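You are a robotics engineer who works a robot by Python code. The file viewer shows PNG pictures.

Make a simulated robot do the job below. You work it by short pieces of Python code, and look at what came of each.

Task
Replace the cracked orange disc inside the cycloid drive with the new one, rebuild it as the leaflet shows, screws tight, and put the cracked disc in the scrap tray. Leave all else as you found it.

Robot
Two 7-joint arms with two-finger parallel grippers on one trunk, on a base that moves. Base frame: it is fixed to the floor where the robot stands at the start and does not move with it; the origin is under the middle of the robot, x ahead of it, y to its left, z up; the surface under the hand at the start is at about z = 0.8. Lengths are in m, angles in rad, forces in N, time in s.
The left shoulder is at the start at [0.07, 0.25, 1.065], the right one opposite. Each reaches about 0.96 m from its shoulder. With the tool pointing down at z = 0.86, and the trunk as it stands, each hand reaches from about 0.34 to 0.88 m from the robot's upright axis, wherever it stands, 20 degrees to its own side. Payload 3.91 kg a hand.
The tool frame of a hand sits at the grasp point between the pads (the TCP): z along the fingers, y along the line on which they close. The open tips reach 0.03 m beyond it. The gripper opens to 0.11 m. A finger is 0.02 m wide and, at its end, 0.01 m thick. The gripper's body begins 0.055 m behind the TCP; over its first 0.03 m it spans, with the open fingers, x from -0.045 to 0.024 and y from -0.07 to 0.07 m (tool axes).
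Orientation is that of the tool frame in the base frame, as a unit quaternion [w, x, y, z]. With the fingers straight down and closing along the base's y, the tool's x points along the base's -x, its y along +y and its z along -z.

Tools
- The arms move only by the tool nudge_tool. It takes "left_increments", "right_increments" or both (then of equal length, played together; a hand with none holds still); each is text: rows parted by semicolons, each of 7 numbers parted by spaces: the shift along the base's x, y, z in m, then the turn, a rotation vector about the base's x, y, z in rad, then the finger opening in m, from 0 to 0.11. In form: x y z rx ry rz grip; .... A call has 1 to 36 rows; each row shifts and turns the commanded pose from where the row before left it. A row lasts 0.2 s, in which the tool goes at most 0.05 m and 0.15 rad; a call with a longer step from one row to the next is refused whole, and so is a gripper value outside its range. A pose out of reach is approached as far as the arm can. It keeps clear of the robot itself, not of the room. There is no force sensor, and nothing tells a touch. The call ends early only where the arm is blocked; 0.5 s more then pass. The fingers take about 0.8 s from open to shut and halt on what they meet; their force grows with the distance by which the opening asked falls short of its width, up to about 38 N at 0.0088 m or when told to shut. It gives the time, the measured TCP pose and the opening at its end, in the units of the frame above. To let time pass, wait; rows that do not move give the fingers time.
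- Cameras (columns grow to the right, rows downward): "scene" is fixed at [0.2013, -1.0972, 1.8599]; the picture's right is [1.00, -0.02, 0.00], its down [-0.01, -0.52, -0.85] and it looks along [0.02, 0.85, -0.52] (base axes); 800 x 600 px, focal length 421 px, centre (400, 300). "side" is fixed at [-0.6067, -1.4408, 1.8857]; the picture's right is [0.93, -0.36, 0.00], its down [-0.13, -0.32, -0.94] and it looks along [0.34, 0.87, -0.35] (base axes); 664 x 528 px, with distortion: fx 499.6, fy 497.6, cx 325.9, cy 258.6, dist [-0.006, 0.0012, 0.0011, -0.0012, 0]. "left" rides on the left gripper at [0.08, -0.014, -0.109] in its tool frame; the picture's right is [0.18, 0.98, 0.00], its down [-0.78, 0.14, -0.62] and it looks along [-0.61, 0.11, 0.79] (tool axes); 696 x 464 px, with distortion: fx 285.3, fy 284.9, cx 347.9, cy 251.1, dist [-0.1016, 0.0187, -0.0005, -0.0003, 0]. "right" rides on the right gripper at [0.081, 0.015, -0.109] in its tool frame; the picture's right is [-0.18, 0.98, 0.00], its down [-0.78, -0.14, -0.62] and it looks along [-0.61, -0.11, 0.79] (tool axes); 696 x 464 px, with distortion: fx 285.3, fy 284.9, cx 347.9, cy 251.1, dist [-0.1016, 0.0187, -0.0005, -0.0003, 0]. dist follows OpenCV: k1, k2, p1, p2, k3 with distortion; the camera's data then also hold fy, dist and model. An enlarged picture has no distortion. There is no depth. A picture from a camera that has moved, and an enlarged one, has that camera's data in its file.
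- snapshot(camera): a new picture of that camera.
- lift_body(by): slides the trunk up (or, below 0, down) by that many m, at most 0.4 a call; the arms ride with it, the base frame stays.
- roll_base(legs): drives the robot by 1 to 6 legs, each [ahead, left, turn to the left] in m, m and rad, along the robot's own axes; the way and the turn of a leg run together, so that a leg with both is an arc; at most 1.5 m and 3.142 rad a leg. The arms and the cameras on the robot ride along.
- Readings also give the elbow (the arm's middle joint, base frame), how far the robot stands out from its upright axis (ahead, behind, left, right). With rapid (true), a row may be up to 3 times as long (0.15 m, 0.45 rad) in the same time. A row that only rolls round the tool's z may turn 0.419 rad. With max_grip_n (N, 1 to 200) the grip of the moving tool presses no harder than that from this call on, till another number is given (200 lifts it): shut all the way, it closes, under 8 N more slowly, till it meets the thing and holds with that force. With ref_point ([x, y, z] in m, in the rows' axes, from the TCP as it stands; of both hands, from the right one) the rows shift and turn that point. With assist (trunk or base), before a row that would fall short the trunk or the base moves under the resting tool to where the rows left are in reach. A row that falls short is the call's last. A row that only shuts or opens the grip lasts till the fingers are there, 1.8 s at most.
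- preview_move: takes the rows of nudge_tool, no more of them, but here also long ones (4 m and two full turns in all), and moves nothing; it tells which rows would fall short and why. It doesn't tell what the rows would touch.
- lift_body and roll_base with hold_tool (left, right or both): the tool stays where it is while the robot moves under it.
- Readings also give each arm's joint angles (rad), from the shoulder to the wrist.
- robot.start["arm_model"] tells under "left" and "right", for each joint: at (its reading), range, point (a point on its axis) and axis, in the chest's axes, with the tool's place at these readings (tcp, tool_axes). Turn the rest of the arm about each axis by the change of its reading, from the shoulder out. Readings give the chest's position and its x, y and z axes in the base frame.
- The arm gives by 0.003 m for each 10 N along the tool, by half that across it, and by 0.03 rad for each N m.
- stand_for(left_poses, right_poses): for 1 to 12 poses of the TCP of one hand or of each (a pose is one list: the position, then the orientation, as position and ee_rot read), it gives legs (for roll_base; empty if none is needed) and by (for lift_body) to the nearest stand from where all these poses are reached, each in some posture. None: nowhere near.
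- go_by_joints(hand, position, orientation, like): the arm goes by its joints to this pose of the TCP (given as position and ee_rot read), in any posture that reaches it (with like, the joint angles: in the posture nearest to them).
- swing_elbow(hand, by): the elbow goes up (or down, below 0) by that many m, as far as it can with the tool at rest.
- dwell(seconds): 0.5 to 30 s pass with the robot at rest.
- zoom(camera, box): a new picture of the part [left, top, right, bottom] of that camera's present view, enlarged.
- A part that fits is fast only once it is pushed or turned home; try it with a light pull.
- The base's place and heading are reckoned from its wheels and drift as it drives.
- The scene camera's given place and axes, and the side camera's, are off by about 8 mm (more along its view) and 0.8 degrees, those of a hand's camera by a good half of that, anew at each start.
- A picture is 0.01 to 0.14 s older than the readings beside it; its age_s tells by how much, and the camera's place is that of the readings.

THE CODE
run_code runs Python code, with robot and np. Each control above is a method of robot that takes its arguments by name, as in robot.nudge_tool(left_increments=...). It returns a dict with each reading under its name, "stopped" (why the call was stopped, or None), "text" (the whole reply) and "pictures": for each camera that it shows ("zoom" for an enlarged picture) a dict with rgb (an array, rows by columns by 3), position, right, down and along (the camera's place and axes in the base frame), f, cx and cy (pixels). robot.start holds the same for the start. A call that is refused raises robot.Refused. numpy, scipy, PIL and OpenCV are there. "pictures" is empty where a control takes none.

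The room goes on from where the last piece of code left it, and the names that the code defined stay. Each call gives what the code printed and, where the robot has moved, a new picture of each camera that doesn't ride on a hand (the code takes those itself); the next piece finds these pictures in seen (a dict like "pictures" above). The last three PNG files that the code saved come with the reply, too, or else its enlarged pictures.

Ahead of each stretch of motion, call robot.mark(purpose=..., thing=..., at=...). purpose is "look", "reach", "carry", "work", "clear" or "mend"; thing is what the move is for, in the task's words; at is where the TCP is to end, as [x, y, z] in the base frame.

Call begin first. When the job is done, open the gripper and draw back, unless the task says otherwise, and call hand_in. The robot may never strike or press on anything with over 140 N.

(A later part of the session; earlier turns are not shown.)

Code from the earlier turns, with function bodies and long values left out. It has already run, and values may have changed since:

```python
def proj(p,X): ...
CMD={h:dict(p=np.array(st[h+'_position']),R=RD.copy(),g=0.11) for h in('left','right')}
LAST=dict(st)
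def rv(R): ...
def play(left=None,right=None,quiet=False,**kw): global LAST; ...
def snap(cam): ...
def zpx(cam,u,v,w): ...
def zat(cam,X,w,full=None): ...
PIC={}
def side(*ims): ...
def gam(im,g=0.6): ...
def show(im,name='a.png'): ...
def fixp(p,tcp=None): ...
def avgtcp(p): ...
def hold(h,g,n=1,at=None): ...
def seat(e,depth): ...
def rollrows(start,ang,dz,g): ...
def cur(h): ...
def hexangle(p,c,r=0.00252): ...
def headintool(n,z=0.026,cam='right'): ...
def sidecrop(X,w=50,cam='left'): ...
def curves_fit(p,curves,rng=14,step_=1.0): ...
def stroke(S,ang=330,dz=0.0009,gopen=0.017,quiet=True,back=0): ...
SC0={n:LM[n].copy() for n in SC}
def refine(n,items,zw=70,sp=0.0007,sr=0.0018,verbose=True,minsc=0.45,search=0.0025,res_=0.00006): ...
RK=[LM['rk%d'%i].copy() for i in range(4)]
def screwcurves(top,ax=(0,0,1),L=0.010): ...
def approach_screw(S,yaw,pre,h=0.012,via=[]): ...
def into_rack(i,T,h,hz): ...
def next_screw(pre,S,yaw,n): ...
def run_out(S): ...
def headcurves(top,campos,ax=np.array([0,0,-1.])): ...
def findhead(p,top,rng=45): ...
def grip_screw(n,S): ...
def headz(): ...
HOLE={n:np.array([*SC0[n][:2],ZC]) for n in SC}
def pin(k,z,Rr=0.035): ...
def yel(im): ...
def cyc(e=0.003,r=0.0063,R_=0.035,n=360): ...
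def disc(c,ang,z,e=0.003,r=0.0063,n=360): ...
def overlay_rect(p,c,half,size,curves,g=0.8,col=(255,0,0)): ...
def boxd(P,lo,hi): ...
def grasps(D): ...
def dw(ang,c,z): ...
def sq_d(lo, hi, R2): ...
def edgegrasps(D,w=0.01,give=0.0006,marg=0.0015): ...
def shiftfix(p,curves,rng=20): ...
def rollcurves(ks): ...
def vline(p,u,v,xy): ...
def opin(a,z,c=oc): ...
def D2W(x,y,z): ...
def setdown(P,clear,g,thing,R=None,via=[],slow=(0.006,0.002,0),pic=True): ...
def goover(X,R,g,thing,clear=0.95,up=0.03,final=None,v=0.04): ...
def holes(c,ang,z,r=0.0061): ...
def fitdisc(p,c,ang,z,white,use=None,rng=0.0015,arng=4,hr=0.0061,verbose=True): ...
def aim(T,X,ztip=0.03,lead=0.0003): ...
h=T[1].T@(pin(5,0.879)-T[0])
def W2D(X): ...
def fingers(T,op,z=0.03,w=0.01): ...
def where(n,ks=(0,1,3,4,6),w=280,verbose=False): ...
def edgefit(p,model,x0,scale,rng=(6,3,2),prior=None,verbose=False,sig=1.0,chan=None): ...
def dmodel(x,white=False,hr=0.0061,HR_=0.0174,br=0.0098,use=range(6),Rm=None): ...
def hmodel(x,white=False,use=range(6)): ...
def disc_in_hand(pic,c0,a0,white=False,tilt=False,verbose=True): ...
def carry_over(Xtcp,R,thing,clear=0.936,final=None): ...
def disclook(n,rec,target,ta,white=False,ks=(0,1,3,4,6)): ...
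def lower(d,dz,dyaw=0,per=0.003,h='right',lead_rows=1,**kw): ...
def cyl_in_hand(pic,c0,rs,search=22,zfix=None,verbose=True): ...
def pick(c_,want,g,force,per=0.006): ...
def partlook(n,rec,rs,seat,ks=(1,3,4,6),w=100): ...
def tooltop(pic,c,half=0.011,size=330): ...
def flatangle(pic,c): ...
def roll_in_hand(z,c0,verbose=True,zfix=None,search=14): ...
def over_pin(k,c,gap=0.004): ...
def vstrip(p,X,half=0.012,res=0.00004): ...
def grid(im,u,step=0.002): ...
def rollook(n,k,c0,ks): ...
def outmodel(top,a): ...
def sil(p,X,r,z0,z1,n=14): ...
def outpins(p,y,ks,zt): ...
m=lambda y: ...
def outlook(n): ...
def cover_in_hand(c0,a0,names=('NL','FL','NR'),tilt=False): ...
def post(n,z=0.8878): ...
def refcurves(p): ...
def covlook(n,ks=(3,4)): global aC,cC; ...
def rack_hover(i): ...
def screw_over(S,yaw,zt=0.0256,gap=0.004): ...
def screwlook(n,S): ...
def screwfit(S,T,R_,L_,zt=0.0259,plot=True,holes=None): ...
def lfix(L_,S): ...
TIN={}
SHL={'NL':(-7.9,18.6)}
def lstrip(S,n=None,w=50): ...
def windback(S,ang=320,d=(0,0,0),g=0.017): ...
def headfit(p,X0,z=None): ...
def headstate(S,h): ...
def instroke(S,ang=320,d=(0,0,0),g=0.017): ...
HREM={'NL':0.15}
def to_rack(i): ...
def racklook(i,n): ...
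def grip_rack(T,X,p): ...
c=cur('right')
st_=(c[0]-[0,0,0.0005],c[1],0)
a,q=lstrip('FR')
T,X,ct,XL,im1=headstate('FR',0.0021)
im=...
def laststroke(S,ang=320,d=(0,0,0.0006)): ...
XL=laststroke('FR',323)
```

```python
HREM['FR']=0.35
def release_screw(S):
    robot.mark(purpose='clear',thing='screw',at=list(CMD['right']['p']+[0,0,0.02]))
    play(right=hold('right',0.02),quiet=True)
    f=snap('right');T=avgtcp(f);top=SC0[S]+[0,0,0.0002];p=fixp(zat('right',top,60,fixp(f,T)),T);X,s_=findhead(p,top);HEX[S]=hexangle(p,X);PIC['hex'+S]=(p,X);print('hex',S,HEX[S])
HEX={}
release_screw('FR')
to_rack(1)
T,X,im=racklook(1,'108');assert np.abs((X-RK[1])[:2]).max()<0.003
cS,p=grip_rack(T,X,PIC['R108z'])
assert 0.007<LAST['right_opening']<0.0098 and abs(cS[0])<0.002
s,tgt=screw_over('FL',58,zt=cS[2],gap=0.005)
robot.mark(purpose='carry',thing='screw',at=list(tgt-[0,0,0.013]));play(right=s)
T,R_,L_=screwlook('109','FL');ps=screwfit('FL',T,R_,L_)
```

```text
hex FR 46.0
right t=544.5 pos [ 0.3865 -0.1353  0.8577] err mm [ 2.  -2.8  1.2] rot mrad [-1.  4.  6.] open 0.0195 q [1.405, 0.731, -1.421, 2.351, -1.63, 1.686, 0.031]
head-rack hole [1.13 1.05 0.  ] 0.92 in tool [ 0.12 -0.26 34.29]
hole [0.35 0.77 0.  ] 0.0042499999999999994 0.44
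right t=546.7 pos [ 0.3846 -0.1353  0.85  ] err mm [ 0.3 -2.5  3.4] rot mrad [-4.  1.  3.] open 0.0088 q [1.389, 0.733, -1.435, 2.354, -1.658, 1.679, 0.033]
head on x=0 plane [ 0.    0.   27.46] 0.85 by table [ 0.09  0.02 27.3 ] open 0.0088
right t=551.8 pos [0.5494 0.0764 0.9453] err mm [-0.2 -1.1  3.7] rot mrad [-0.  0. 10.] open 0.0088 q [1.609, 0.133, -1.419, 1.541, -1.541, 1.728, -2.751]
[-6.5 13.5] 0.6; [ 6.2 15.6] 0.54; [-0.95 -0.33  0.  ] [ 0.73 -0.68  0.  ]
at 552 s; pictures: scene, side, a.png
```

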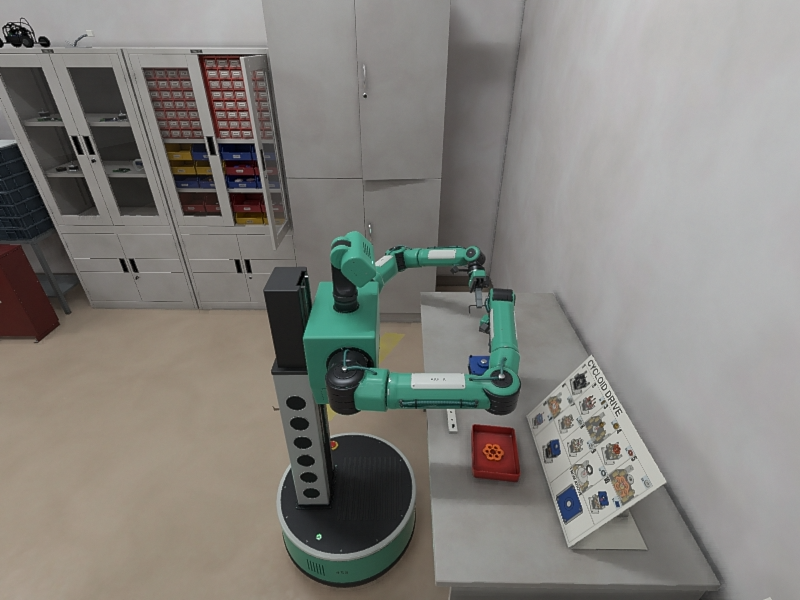

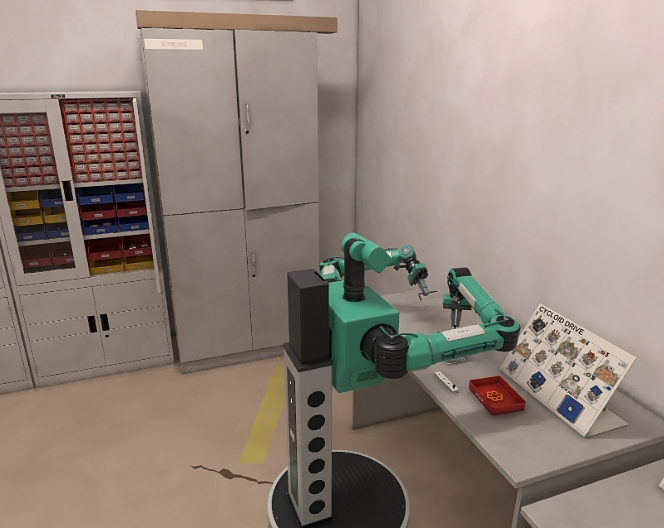

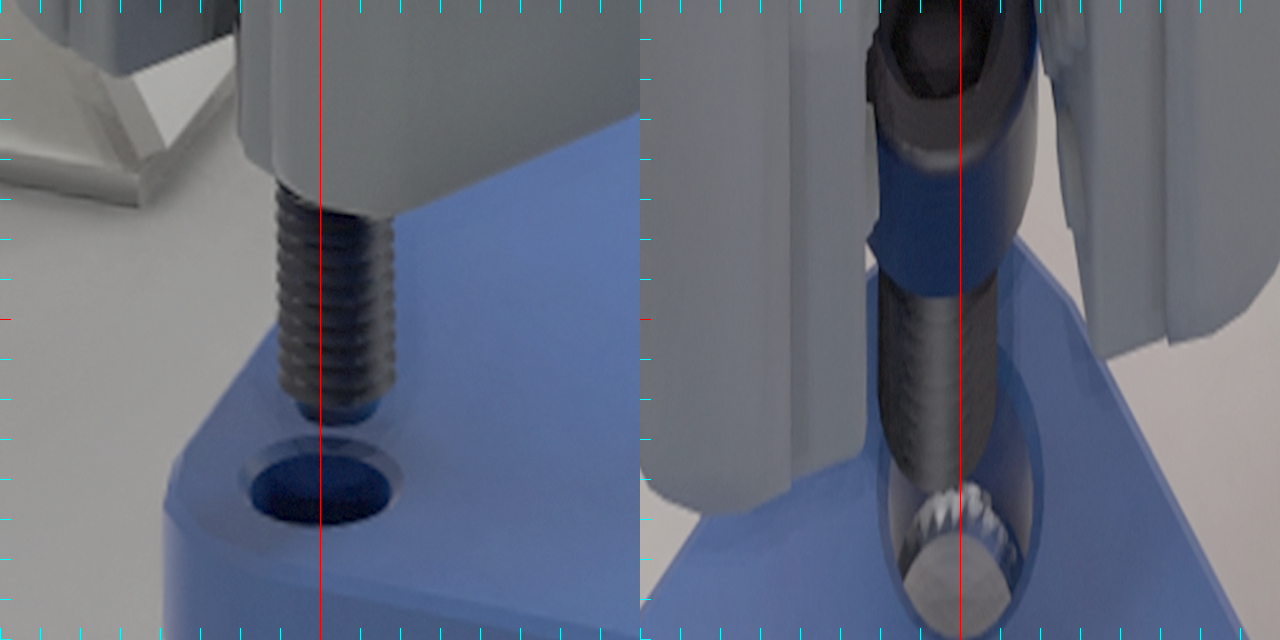

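```python
SHL['FL']=(-6.5,13.5)
lower([0.0006,-0.0006],0.0133,per=0.003)
a,q=lstrip('FL','110');Xz,s_,p,_=headz();T=avgtcp(snap('right'));print(np.round(Xz*1e3,2),s_,(T[0]-CMD['right']['p'])*1e3,'head over seat',(T[0][2]-cS[2]-0.8998)*1e3,LAST['right_opening'])
show(side(a,gam(p['rgb'])))
```

```text
[ 0.   -0.12 28.06] 0.72927437183939 [ 0.4742 -0.1003  2.9838] head over seat 4.184291471766799 0.0081
at 553 s; pictures: scene, side, a.png
```

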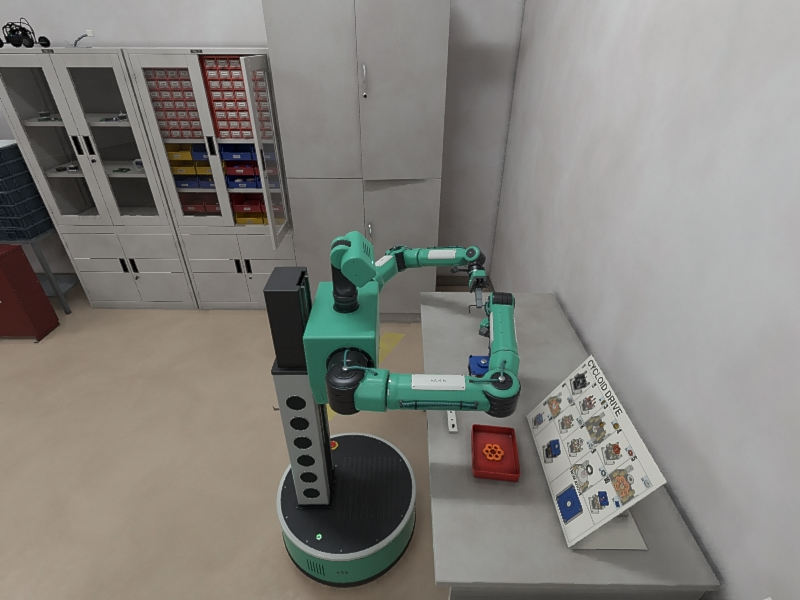

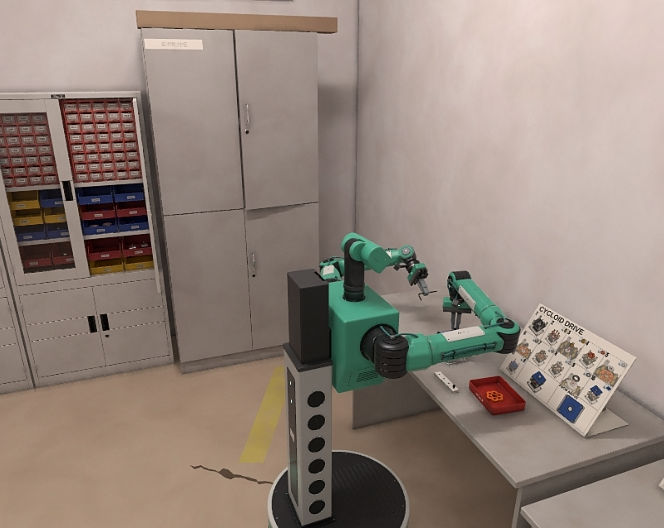

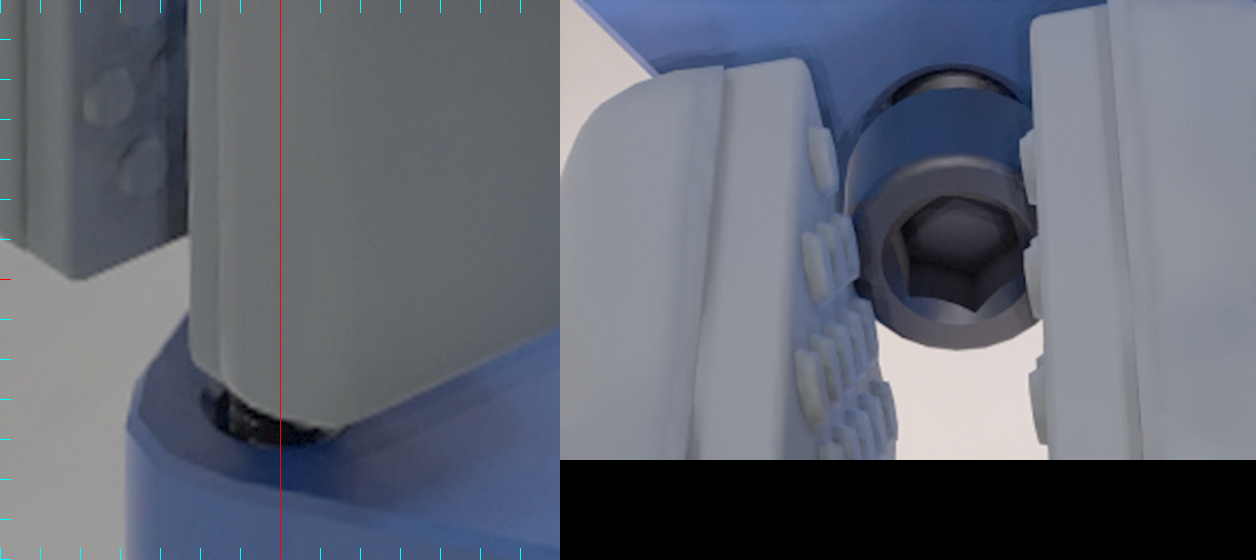

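```python
robot.mark(purpose='work',thing='screw',at=list(CMD['right']['p']-[0,0,0.005]))
c=cur('right');st_=(c[0]-[0,0,0.0005],c[1],0)
play(right=rollrows(st_,-320,-0.0009,0));TIN['FL']=320
T,X,ct,XL,im=headstate('FL',0.0029);a,q=lstrip('FL');show(side(im,a))
```

```text
right t=556.9 pos [0.5502 0.0762 0.9305] err mm [ 0.  -0.7  3.6] rot mrad [-0.  3.  8.] open 0.0078 q [1.66, 0.143, -1.518, 1.545, -1.485, 1.635, 2.833]
left: head-seat [-0.24 -0.08  2.88] 0.6 | right:  [-0.58  0.63  2.9 ] 0.54 in tool [ 0.11 -0.04 27.81] | tcp-cmd [-0.7 -0.8  3.5]
at 557 s; pictures: scene, side, a.png
```

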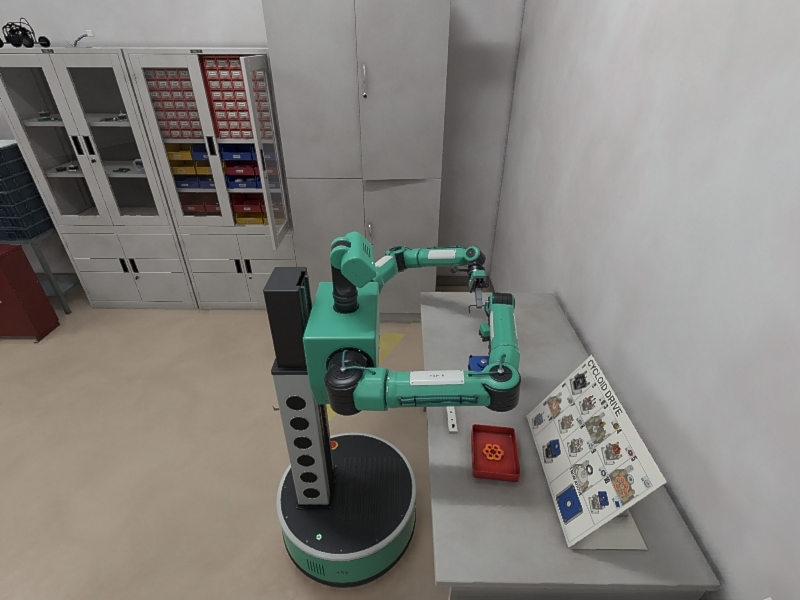

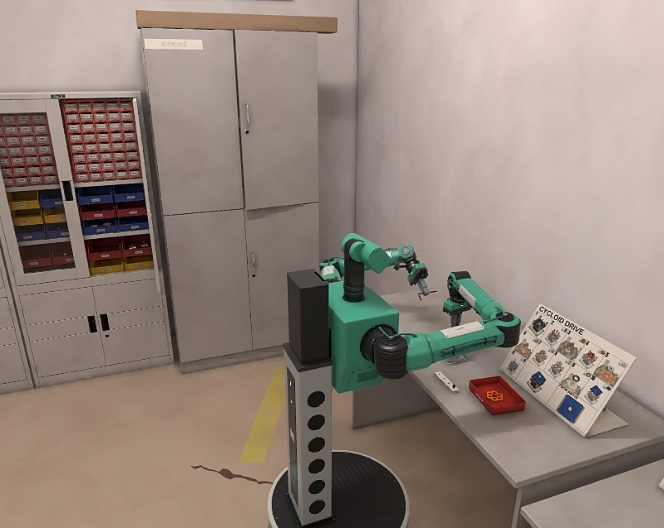

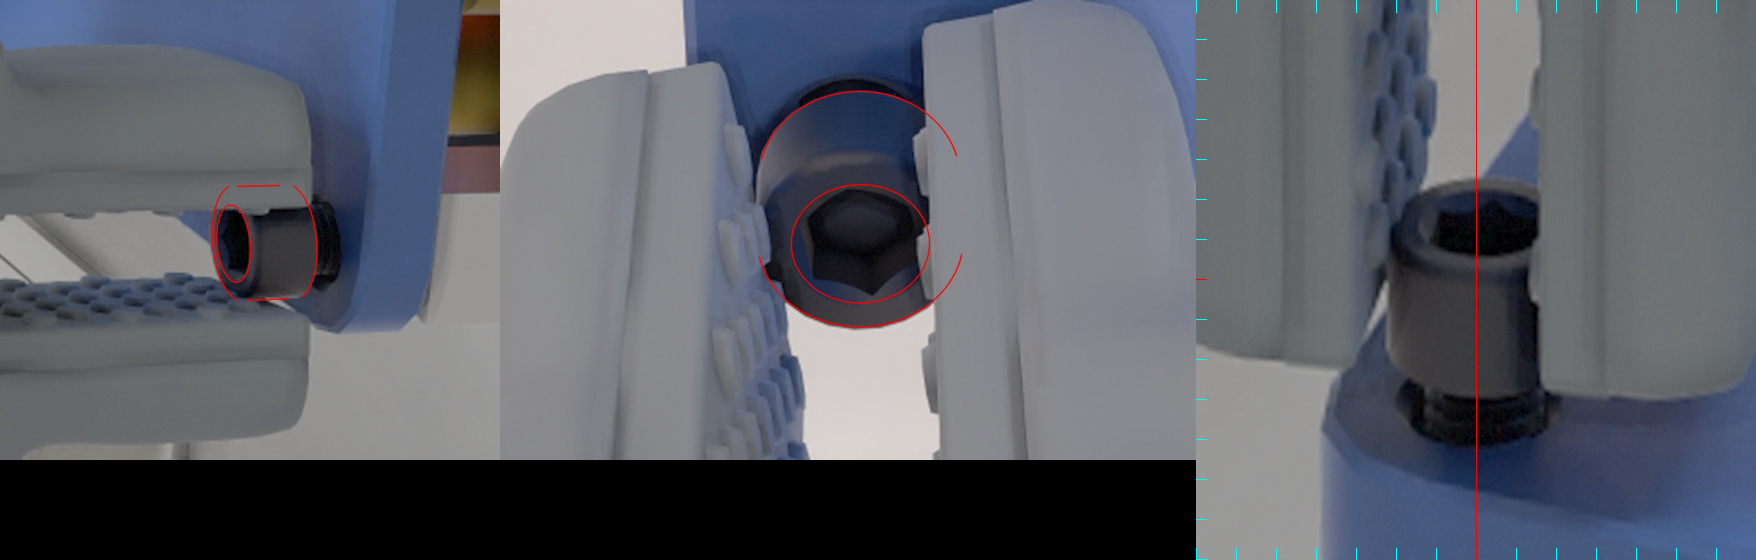

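```python
windback('FL',d=(0,0,-0.0017));instroke('FL')
T,X,ct,XL,im1=headstate('FL',0.002)
assert XL[2]-SC0['FL'][2]<0.0024
windback('FL');instroke('FL')
T,X,ct,XL,im=headstate('FL',0.0011)
h=XL[2]-SC0['FL'][2];assert 0.0008<h<0.0015
XL=laststroke('FL',323,d=(0,0,0.0256-ct[2]))
```

```text
stroke 640 open 0.0093 0.0088 q7 2.83 err [-0.8 -1.4  2.8]
left: head-seat [-0.57 -0.2   2.45] 0.61 | right:  [-0.7  -0.08  2.  ] 0.59 in tool [ 0.13 -0.03 25.7 ] | tcp-cmd [-0.9 -1.4  3.1]
Traceback (most recent call last):
  File "code162", line 4, in <module>
    assert XL[2]-SC0['FL'][2]<0.0024
           ^^^^^^^^^^^^^^^^^^^^^^^^^
AssertionError
at 565 s; pictures: scene, side, 1398_zoom.png, 1400_zoom.png
```

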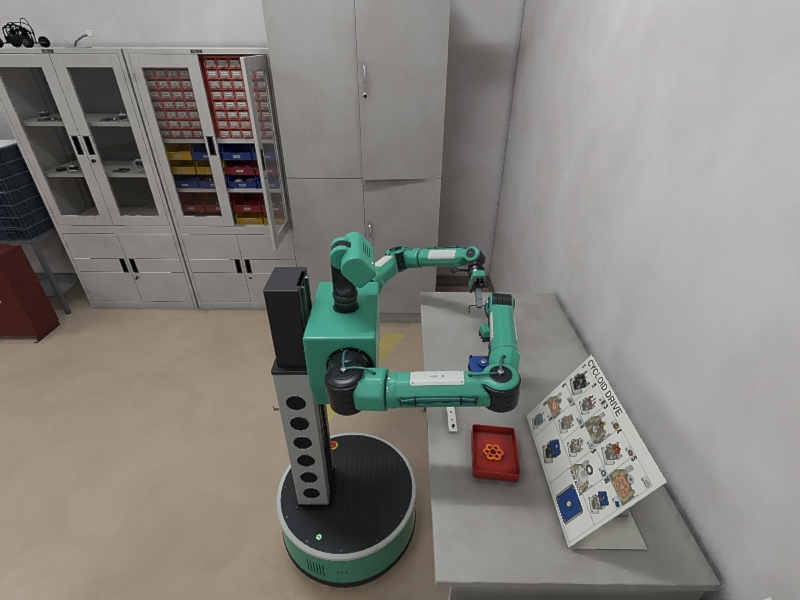

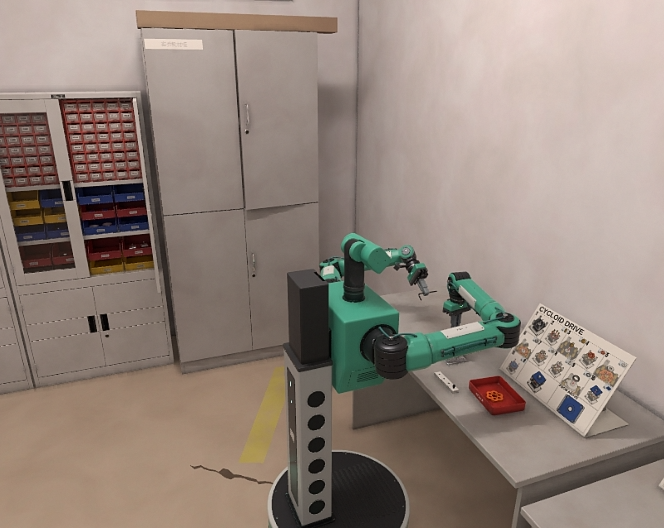

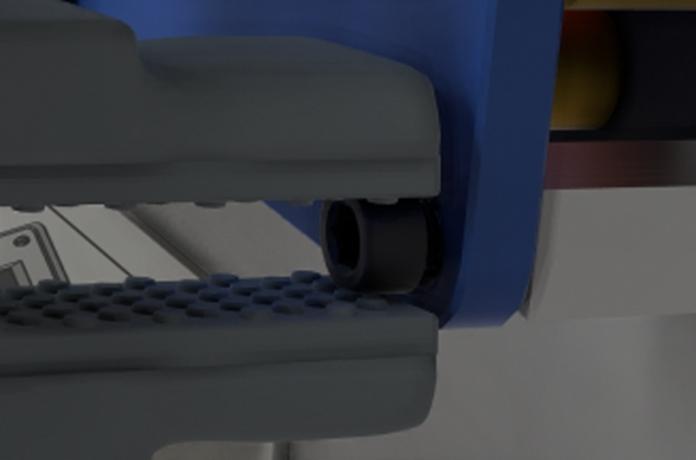

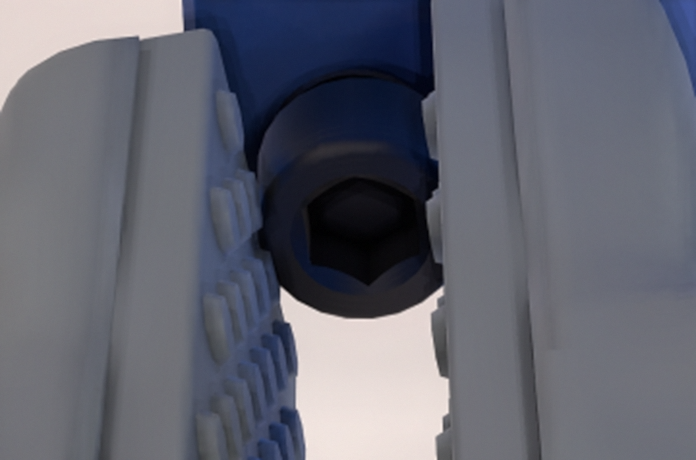

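```python
a0,q=lstrip('FL')
windback('FL');instroke('FL')
T,X,ct,XL,im=headstate('FL',0.0016);a,q=lstrip('FL')
show(np.vstack([side(a0,a,np.zeros((560,76,3),np.uint8)),im]))
```

```text
stroke 960 open 0.0088 0.0087 q7 2.83 err [ 0.3 -1.3  2.3]
left: head-seat [-0.64 -0.22  1.74] 0.57 | right:  [ 0.21 -0.66  1.6 ] 0.58 in tool [ 0.66  0.01 25.  ] | tcp-cmd [ 0.2 -1.5  2.9]
at 573 s; pictures: scene, side, a.png
```

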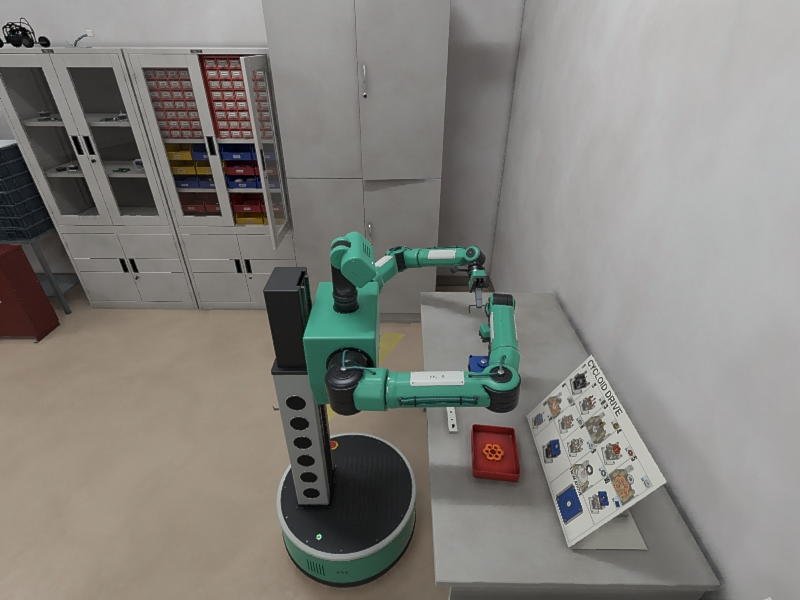

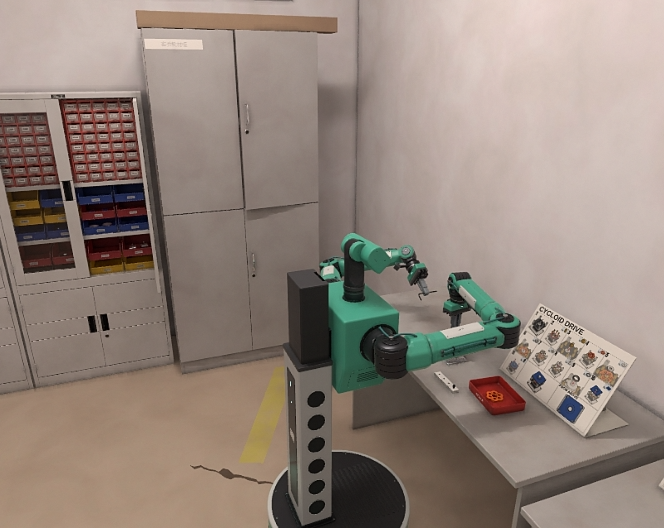

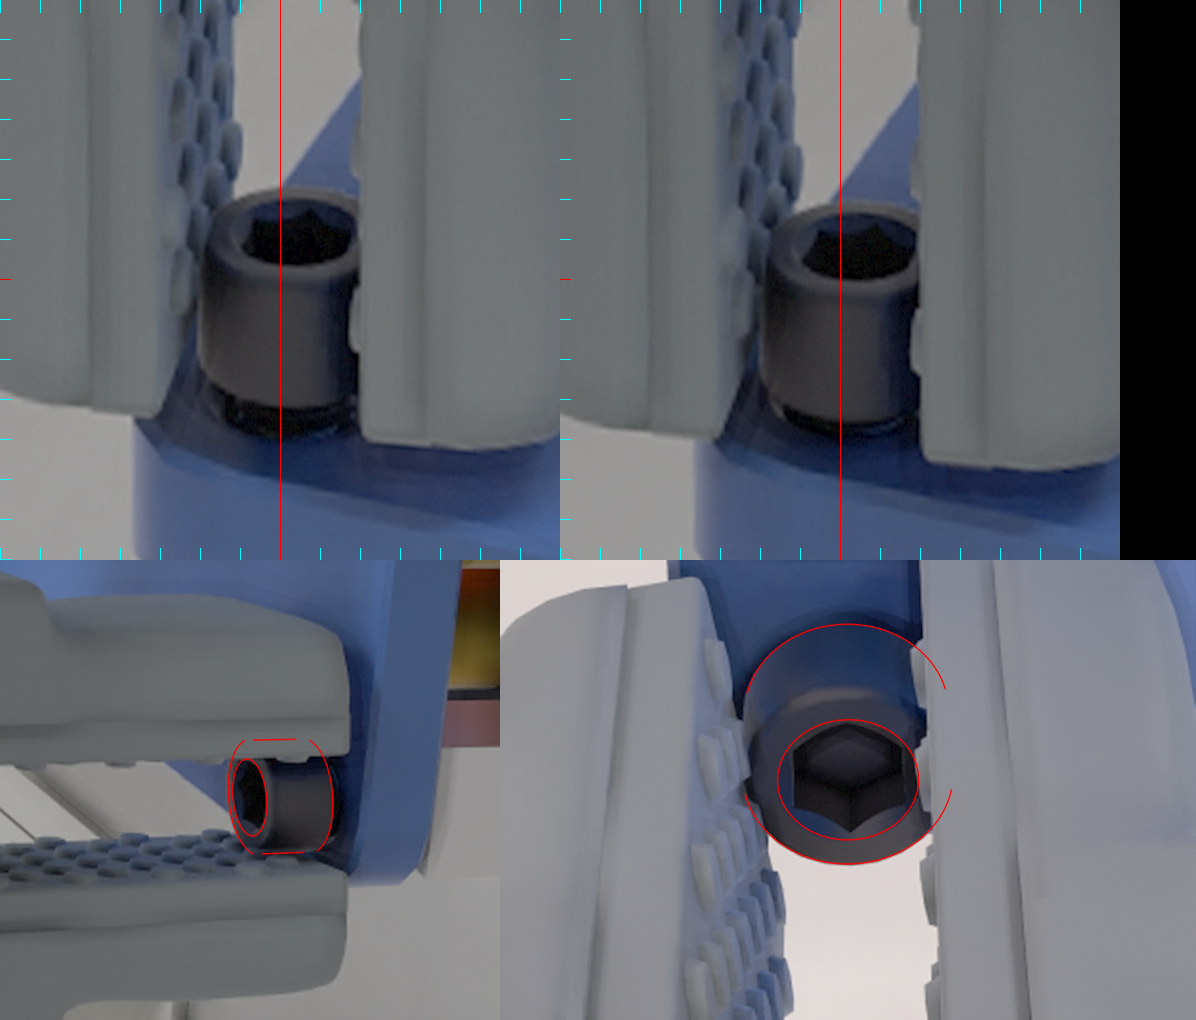

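```python
def camshift(ref,S):
    """image shift of the fixed housing between an earlier left picture and now, seen at screw S"""
    fl=snap('left');f=fixp(fl);z=fixp(zat('left',HOLE[S]+[0,0,0.008],50,f));X=np.array([HOLE[S][0],HOLE[S][1],0.868])
    a,_,u=vstrip(ref,X,half=0.012,res=0.00005);b,_,u=vstrip(z,X,half=0.012,res=0.00005);return a,b,u
ref=fixp(PIC['L109z']);a,b,u=camshift(ref,'FL')
z=fixp(zat('left',HOLE['FL']+[0,0,0.008],50,fixp(snap('left'))))
print(ref['position'],z['position'],ref['cx'],z['cx'],ref['cy'],z['cy'],rv(np.c_[z['right'],z['down'],z['along']]@np.c_[ref['right'],ref['down'],ref['along']].T)*1e3)
show(np.vstack([side(grid(gam(a),u),grid(gam(b),u),np.zeros((480,432,3),np.uint8)),side(gam(ref['rgb']),gam(z['rgb']))]))
```

```text
[0.4476 0.3768 1.0657] [0.4468 0.374  1.0687] 887.5 887.5 1716.9 1710.5 [2.1553 4.3756 1.9333]
at 573 s; pictures: a.png
```

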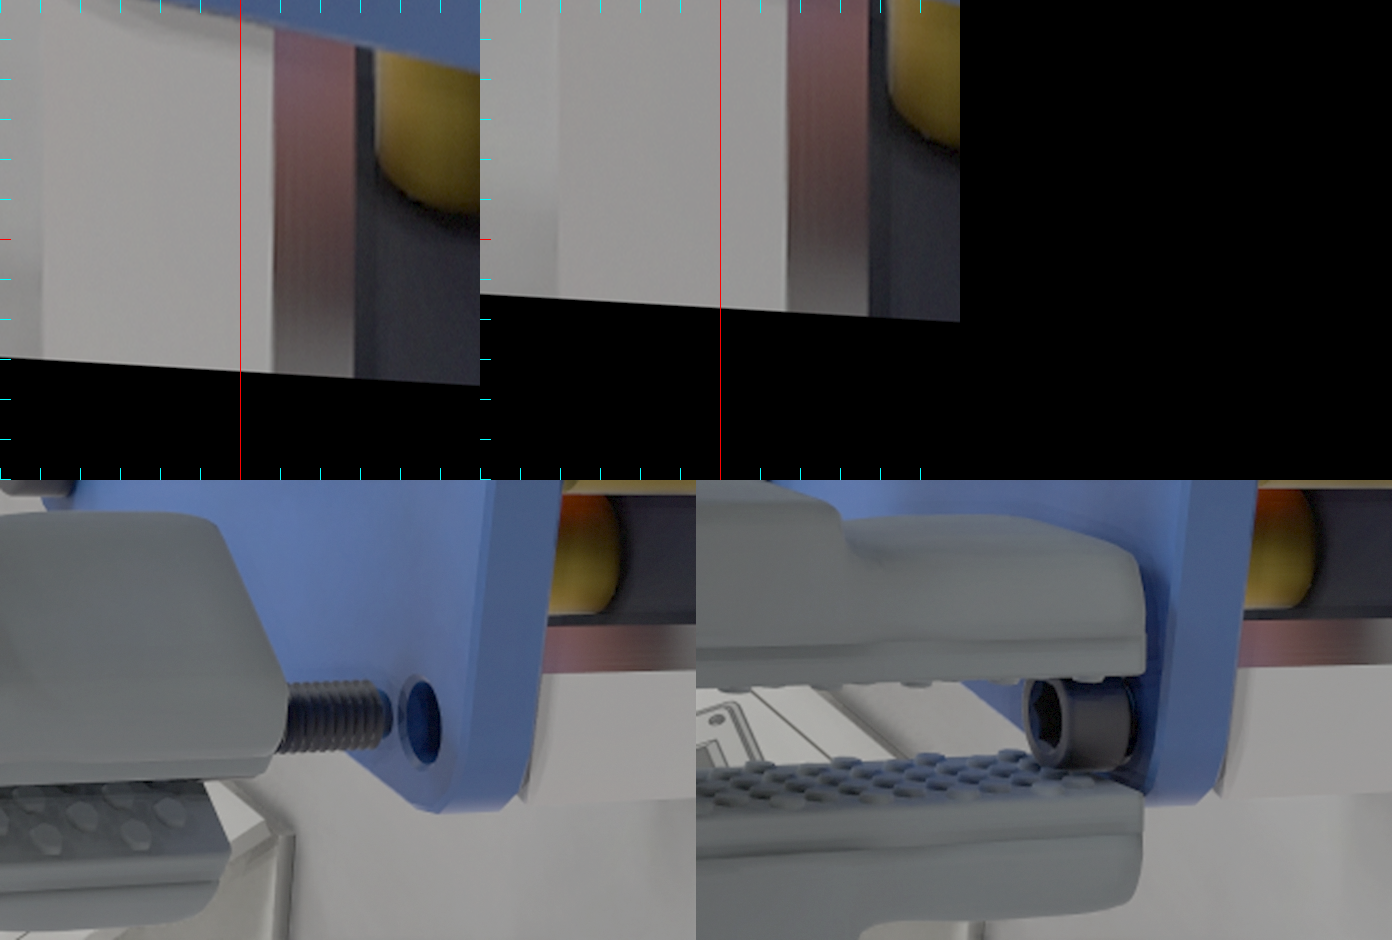

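```python
LREF={'FL':PIC['L109z'],'FR':PIC['L106z'],'NL':PIC['L102z']}
def lstrip(S,n=None,w=50):
    ref=LREF[S];fl=snap('left');ext={k:ref[k] for k in('position','right','down','along')};f=dict(fl,**ext)
    L_=zat('left',HOLE[S]+[0,0,0.008],w,f);q=dict(L_,**ext);q['cx']+=SHL[S][0];q['cy']+=SHL[S][1]
    a,s1,u=vstrip(q,HOLE[S]+[0,0,0.006],half=0.014,res=0.00005);return grid(gam(a),u),q
ims=[]
for S,h in(('FL',0.0013),('NL',0.0002),('FR',0.0002)):
    a,q=lstrip(S);XL,sl,cs=headfit(q,SC0[S]+[0,0,h]);print(S,np.round((XL-SC0[S])*1e3,2),round(sl,2));ims.append(a)
show(side(*ims))
```

```text
FL [-0.16 -0.05  1.28] 0.57
NL [-0.48 -0.04  0.23] 0.64
FR [-0.56 -0.15  0.03] 0.69
at 573 s; pictures: a.png
```

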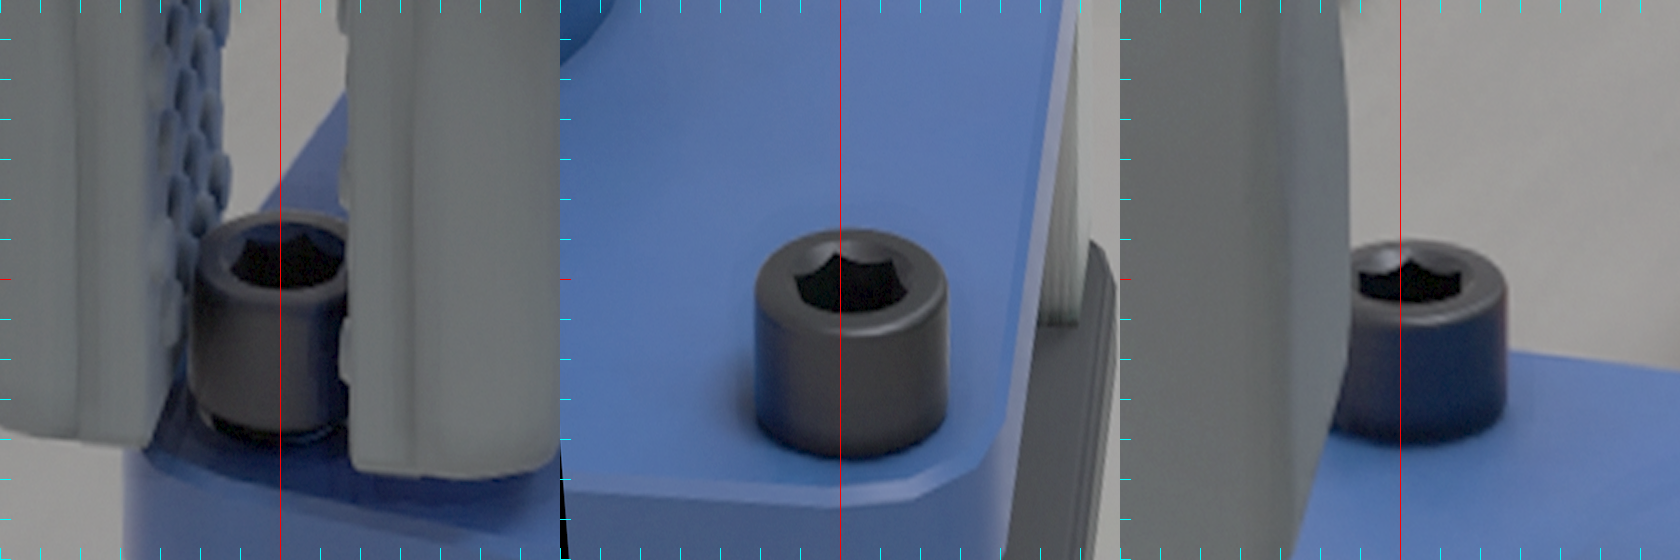

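```python
XL=laststroke('FL',323,d=(0,0,0.0004));HREM['FL']=(XL[2]-SC0['FL'][2])*1e3
assert HREM['FL']<0.6
release_screw('FL')
to_rack(0)
T,X,im=racklook(0,'111');assert np.abs((X-RK[0])[:2]).max()<0.003
show(im)
```

```text
right t=581.3 pos [0.5505 0.0755 0.9262] err mm [ 0.3 -1.4  3.2] rot mrad [2. 9. 9.] open 0.009 q [1.618, 0.143, -1.497, 1.545, -1.522, 1.649, 2.883]
left: head-seat [0.08 0.03 0.21] 0.55 | right:  [-0.84  0.52  0.3 ] 0.55 in tool [-0.11 -0.01 26.34] | tcp-cmd [-0.7 -1.1  3.3]
hex FL 12.0
right t=587.5 pos [ 0.3852 -0.1665  0.8606] err mm [ 1.5 -2.1  4.1] rot mrad [-3.  6.  8.] open 0.0203 q [1.37, 0.836, -1.421, 2.381, -1.663, 1.67, -0.051]
head-rack hole [-0.33 -0.75  0.  ] 0.91 in tool [-1.08 -0.82 36.76]
hole [-0.58 -0.11  0.  ] 0.0042499999999999994 0.49
at 588 s; pictures: scene, side, a.png
```

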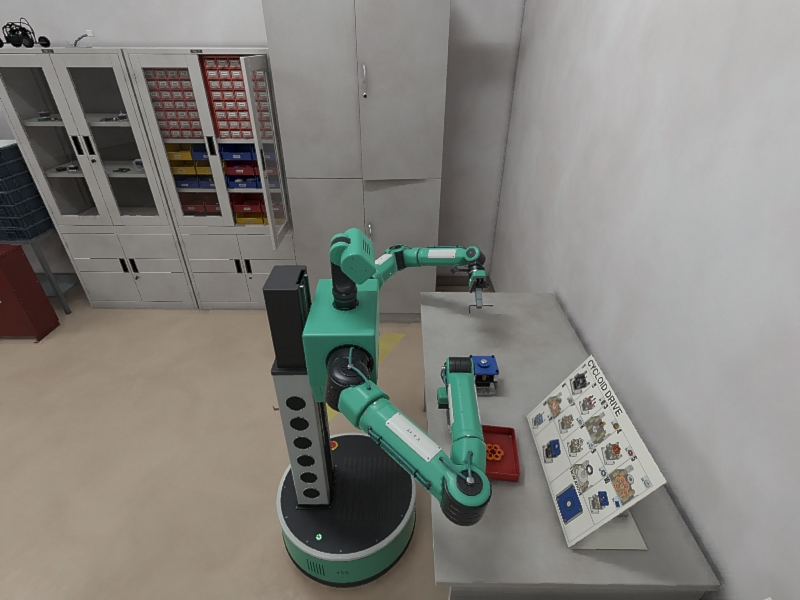

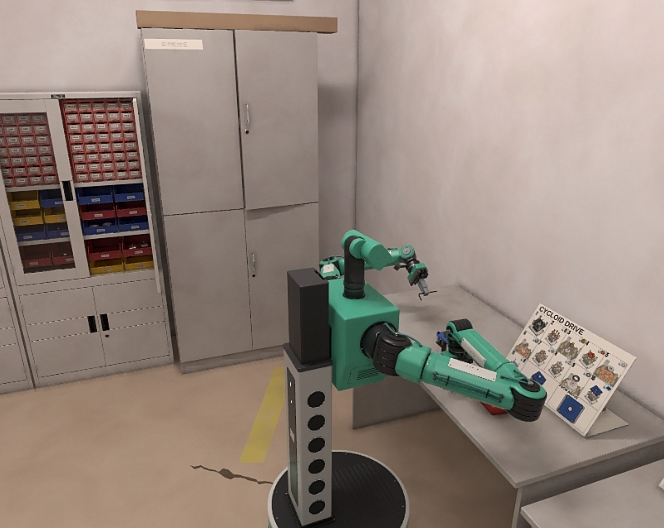

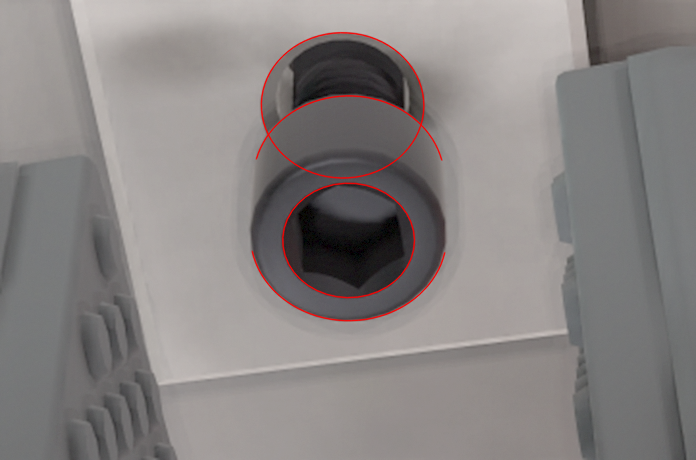

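```python
ZR=0.8232
cS,p=grip_rack(T,X,PIC['R111z'])
assert 0.007<LAST['right_opening']<0.0098 and abs(cS[0])<0.002
s,tgt=screw_over('NR',70,zt=cS[2],gap=0.005)
robot.mark(purpose='carry',thing='screw',at=list(tgt-[0,0,0.013]));play(right=s)
T,R_,L_=screwlook('112','NR');ps=screwfit('NR',T,R_,L_)
```

```text
right t=589.5 pos [ 0.3839 -0.168   0.8486] err mm [ 0.9 -2.4  4.1] rot mrad [1. 1. 8.] open 0.0085 q [1.344, 0.846, -1.436, 2.386, -1.7, 1.655, -0.056]
head on x=0 plane [ 0.    0.04 25.46] 0.57 by table [-0.04  0.03 25.52] open 0.0085
right t=595.2 pos [ 0.4706 -0.001   0.9428] err mm [ 1.1 -2.9  3. ] rot mrad [-1.  4.  5.] open 0.0085 q [1.592, 0.349, -1.421, 1.927, -1.497, 1.712, -2.784]
[-5.7  3.6] 0.23; [1.6 7.2] 0.33; [-1.   -0.06  0.  ] [ 0.87 -0.49  0.  ]
at 595 s; pictures: scene, side, a.png
```

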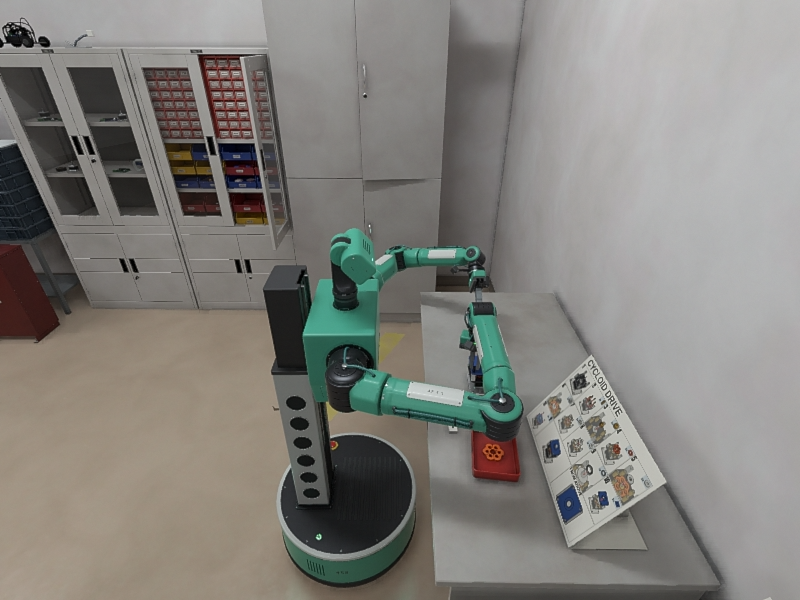

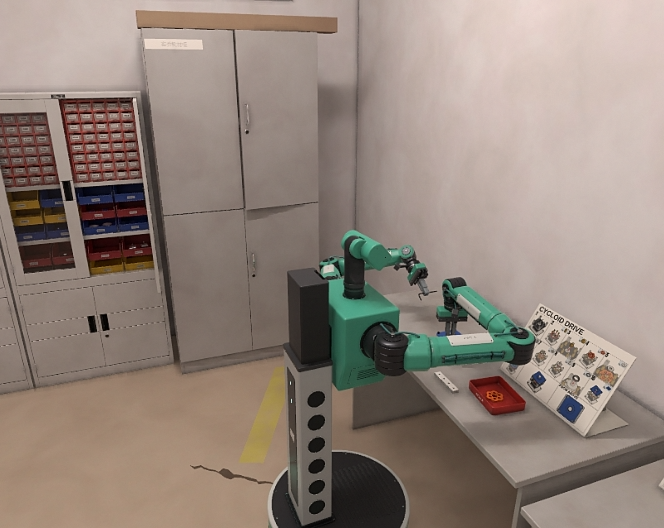

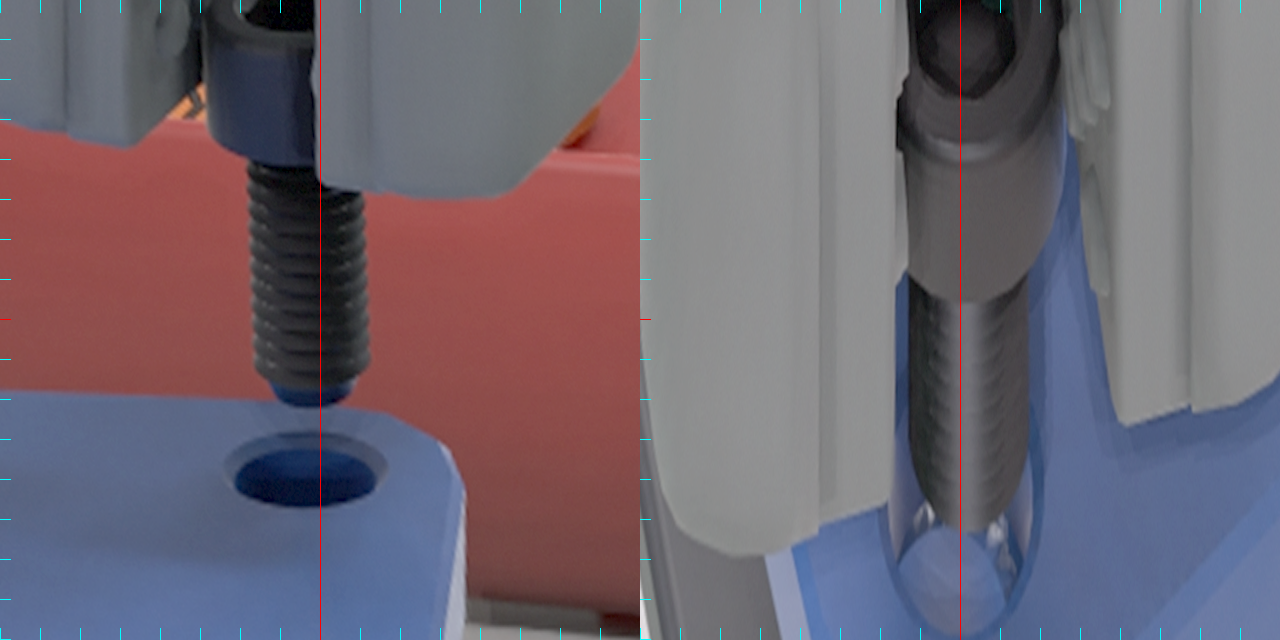

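```python
LREF['NR']=PIC['L112z']
pl=ps[0];uv=proj(pl,HOLE['NR']+[0.00072,0,0.0006])[0]-proj(L_,HOLE['NR'])[0];SHL['NR']=tuple(uv);print(SHL['NR'])
c=cur('right');P=c[0]
rows=[(0,0.9,-0.6),(0,0.9,-3),(0,0.9,-5.5),(0,0.9,-7.5),(-0.2,0.5,-9.5),(-0.4,0.1,-11.2),(-0.5,-0.2,-12.7),(-0.5,-0.2,-13.8)]
play(right=[(P+np.array(r)*1e-3,c[1],0) for r in rows],quiet=True)
a,q=lstrip('NR','113');Xz,s_,p,_=headz();T=avgtcp(snap('right'));print(np.round(Xz*1e3,2),s_,(T[0]-CMD['right']['p'])*1e3,'head over seat',(T[0][2]-cS[2]-0.8998)*1e3,LAST['right_opening'])
show(side(a,gam(p['rgb'])))
```

```text
(np.float64(-11.504567966169247), np.float64(11.507528110929798))
[ 0.   -0.05 25.33] 0.6035748020098265 [ 0.5175 -2.1448  3.7898] head over seat 4.4897236639244165 0.0086
at 597 s; pictures: scene, side, a.png
```

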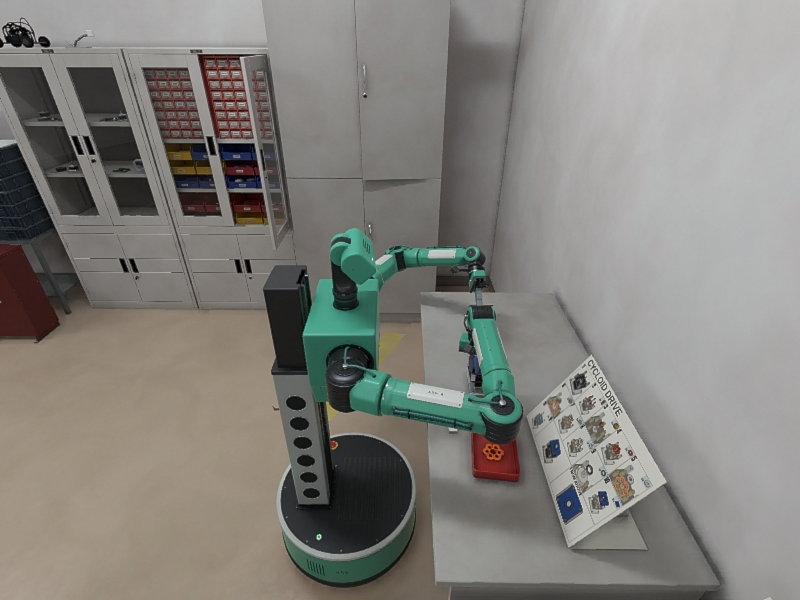

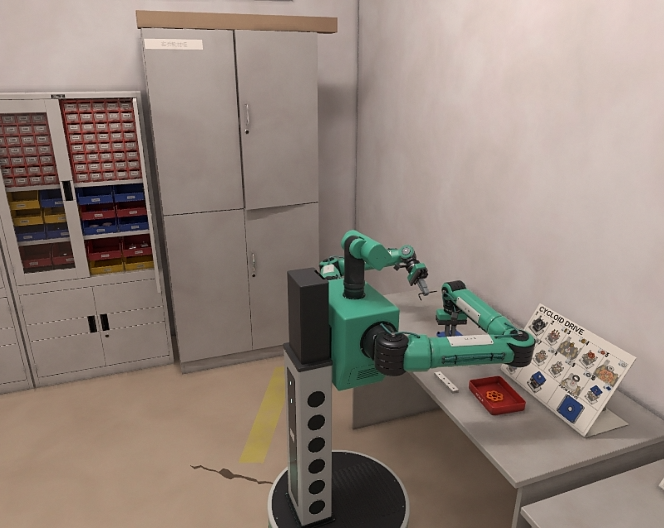

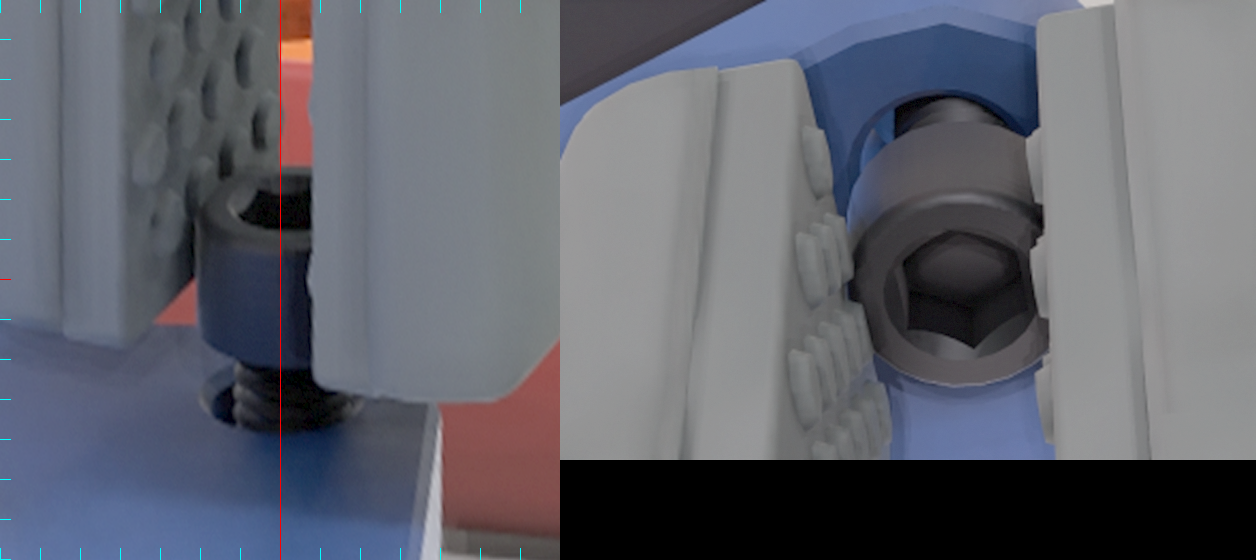

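```python
robot.mark(purpose='work',thing='screw',at=list(CMD['right']['p']-[0,0,0.0035]))
c=cur('right');st_=(c[0]-[0,0,0.0003],c[1],0)
play(right=rollrows(st_,-320,-0.0009,0));TIN['NR']=320
T,X,ct,XL,im=headstate('NR',0.0029);a,q=lstrip('NR');show(side(im,a))
if XL[2]-SC0['NR'][2]<0.0034:
    windback('NR',d=(0,0,0.0004));instroke('NR')
    T,X,ct,XL,im=headstate('NR',0.002);a,q=lstrip('NR');show(side(im,a))
```

```text
right t=600.5 pos [ 0.4707 -0.0004  0.9289] err mm [ 1.7 -2.1  4.1] rot mrad [3. 0. 5.] open 0.0085 q [1.693, 0.361, -1.566, 1.937, -1.45, 1.571, 2.793]
left: head-seat [-0.6  -0.04  2.58] 0.51 | right:  [0.11 0.74 2.9 ] 0.65 in tool [-0.26 -0.   25.57] | tcp-cmd [ 1.2 -1.5  3.5]
stroke 640 open 0.0088 0.0083 q7 2.80 err [ 0.7 -2.4  4. ]
left: head-seat [-0.61 -0.04  1.57] 0.53 | right:  [-0.4   0.99  2.  ] 0.64 in tool [-0.8  -0.15 26.59] | tcp-cmd [ 0.7 -1.8  4.1]
at 608 s; pictures: scene, side, a.png
```

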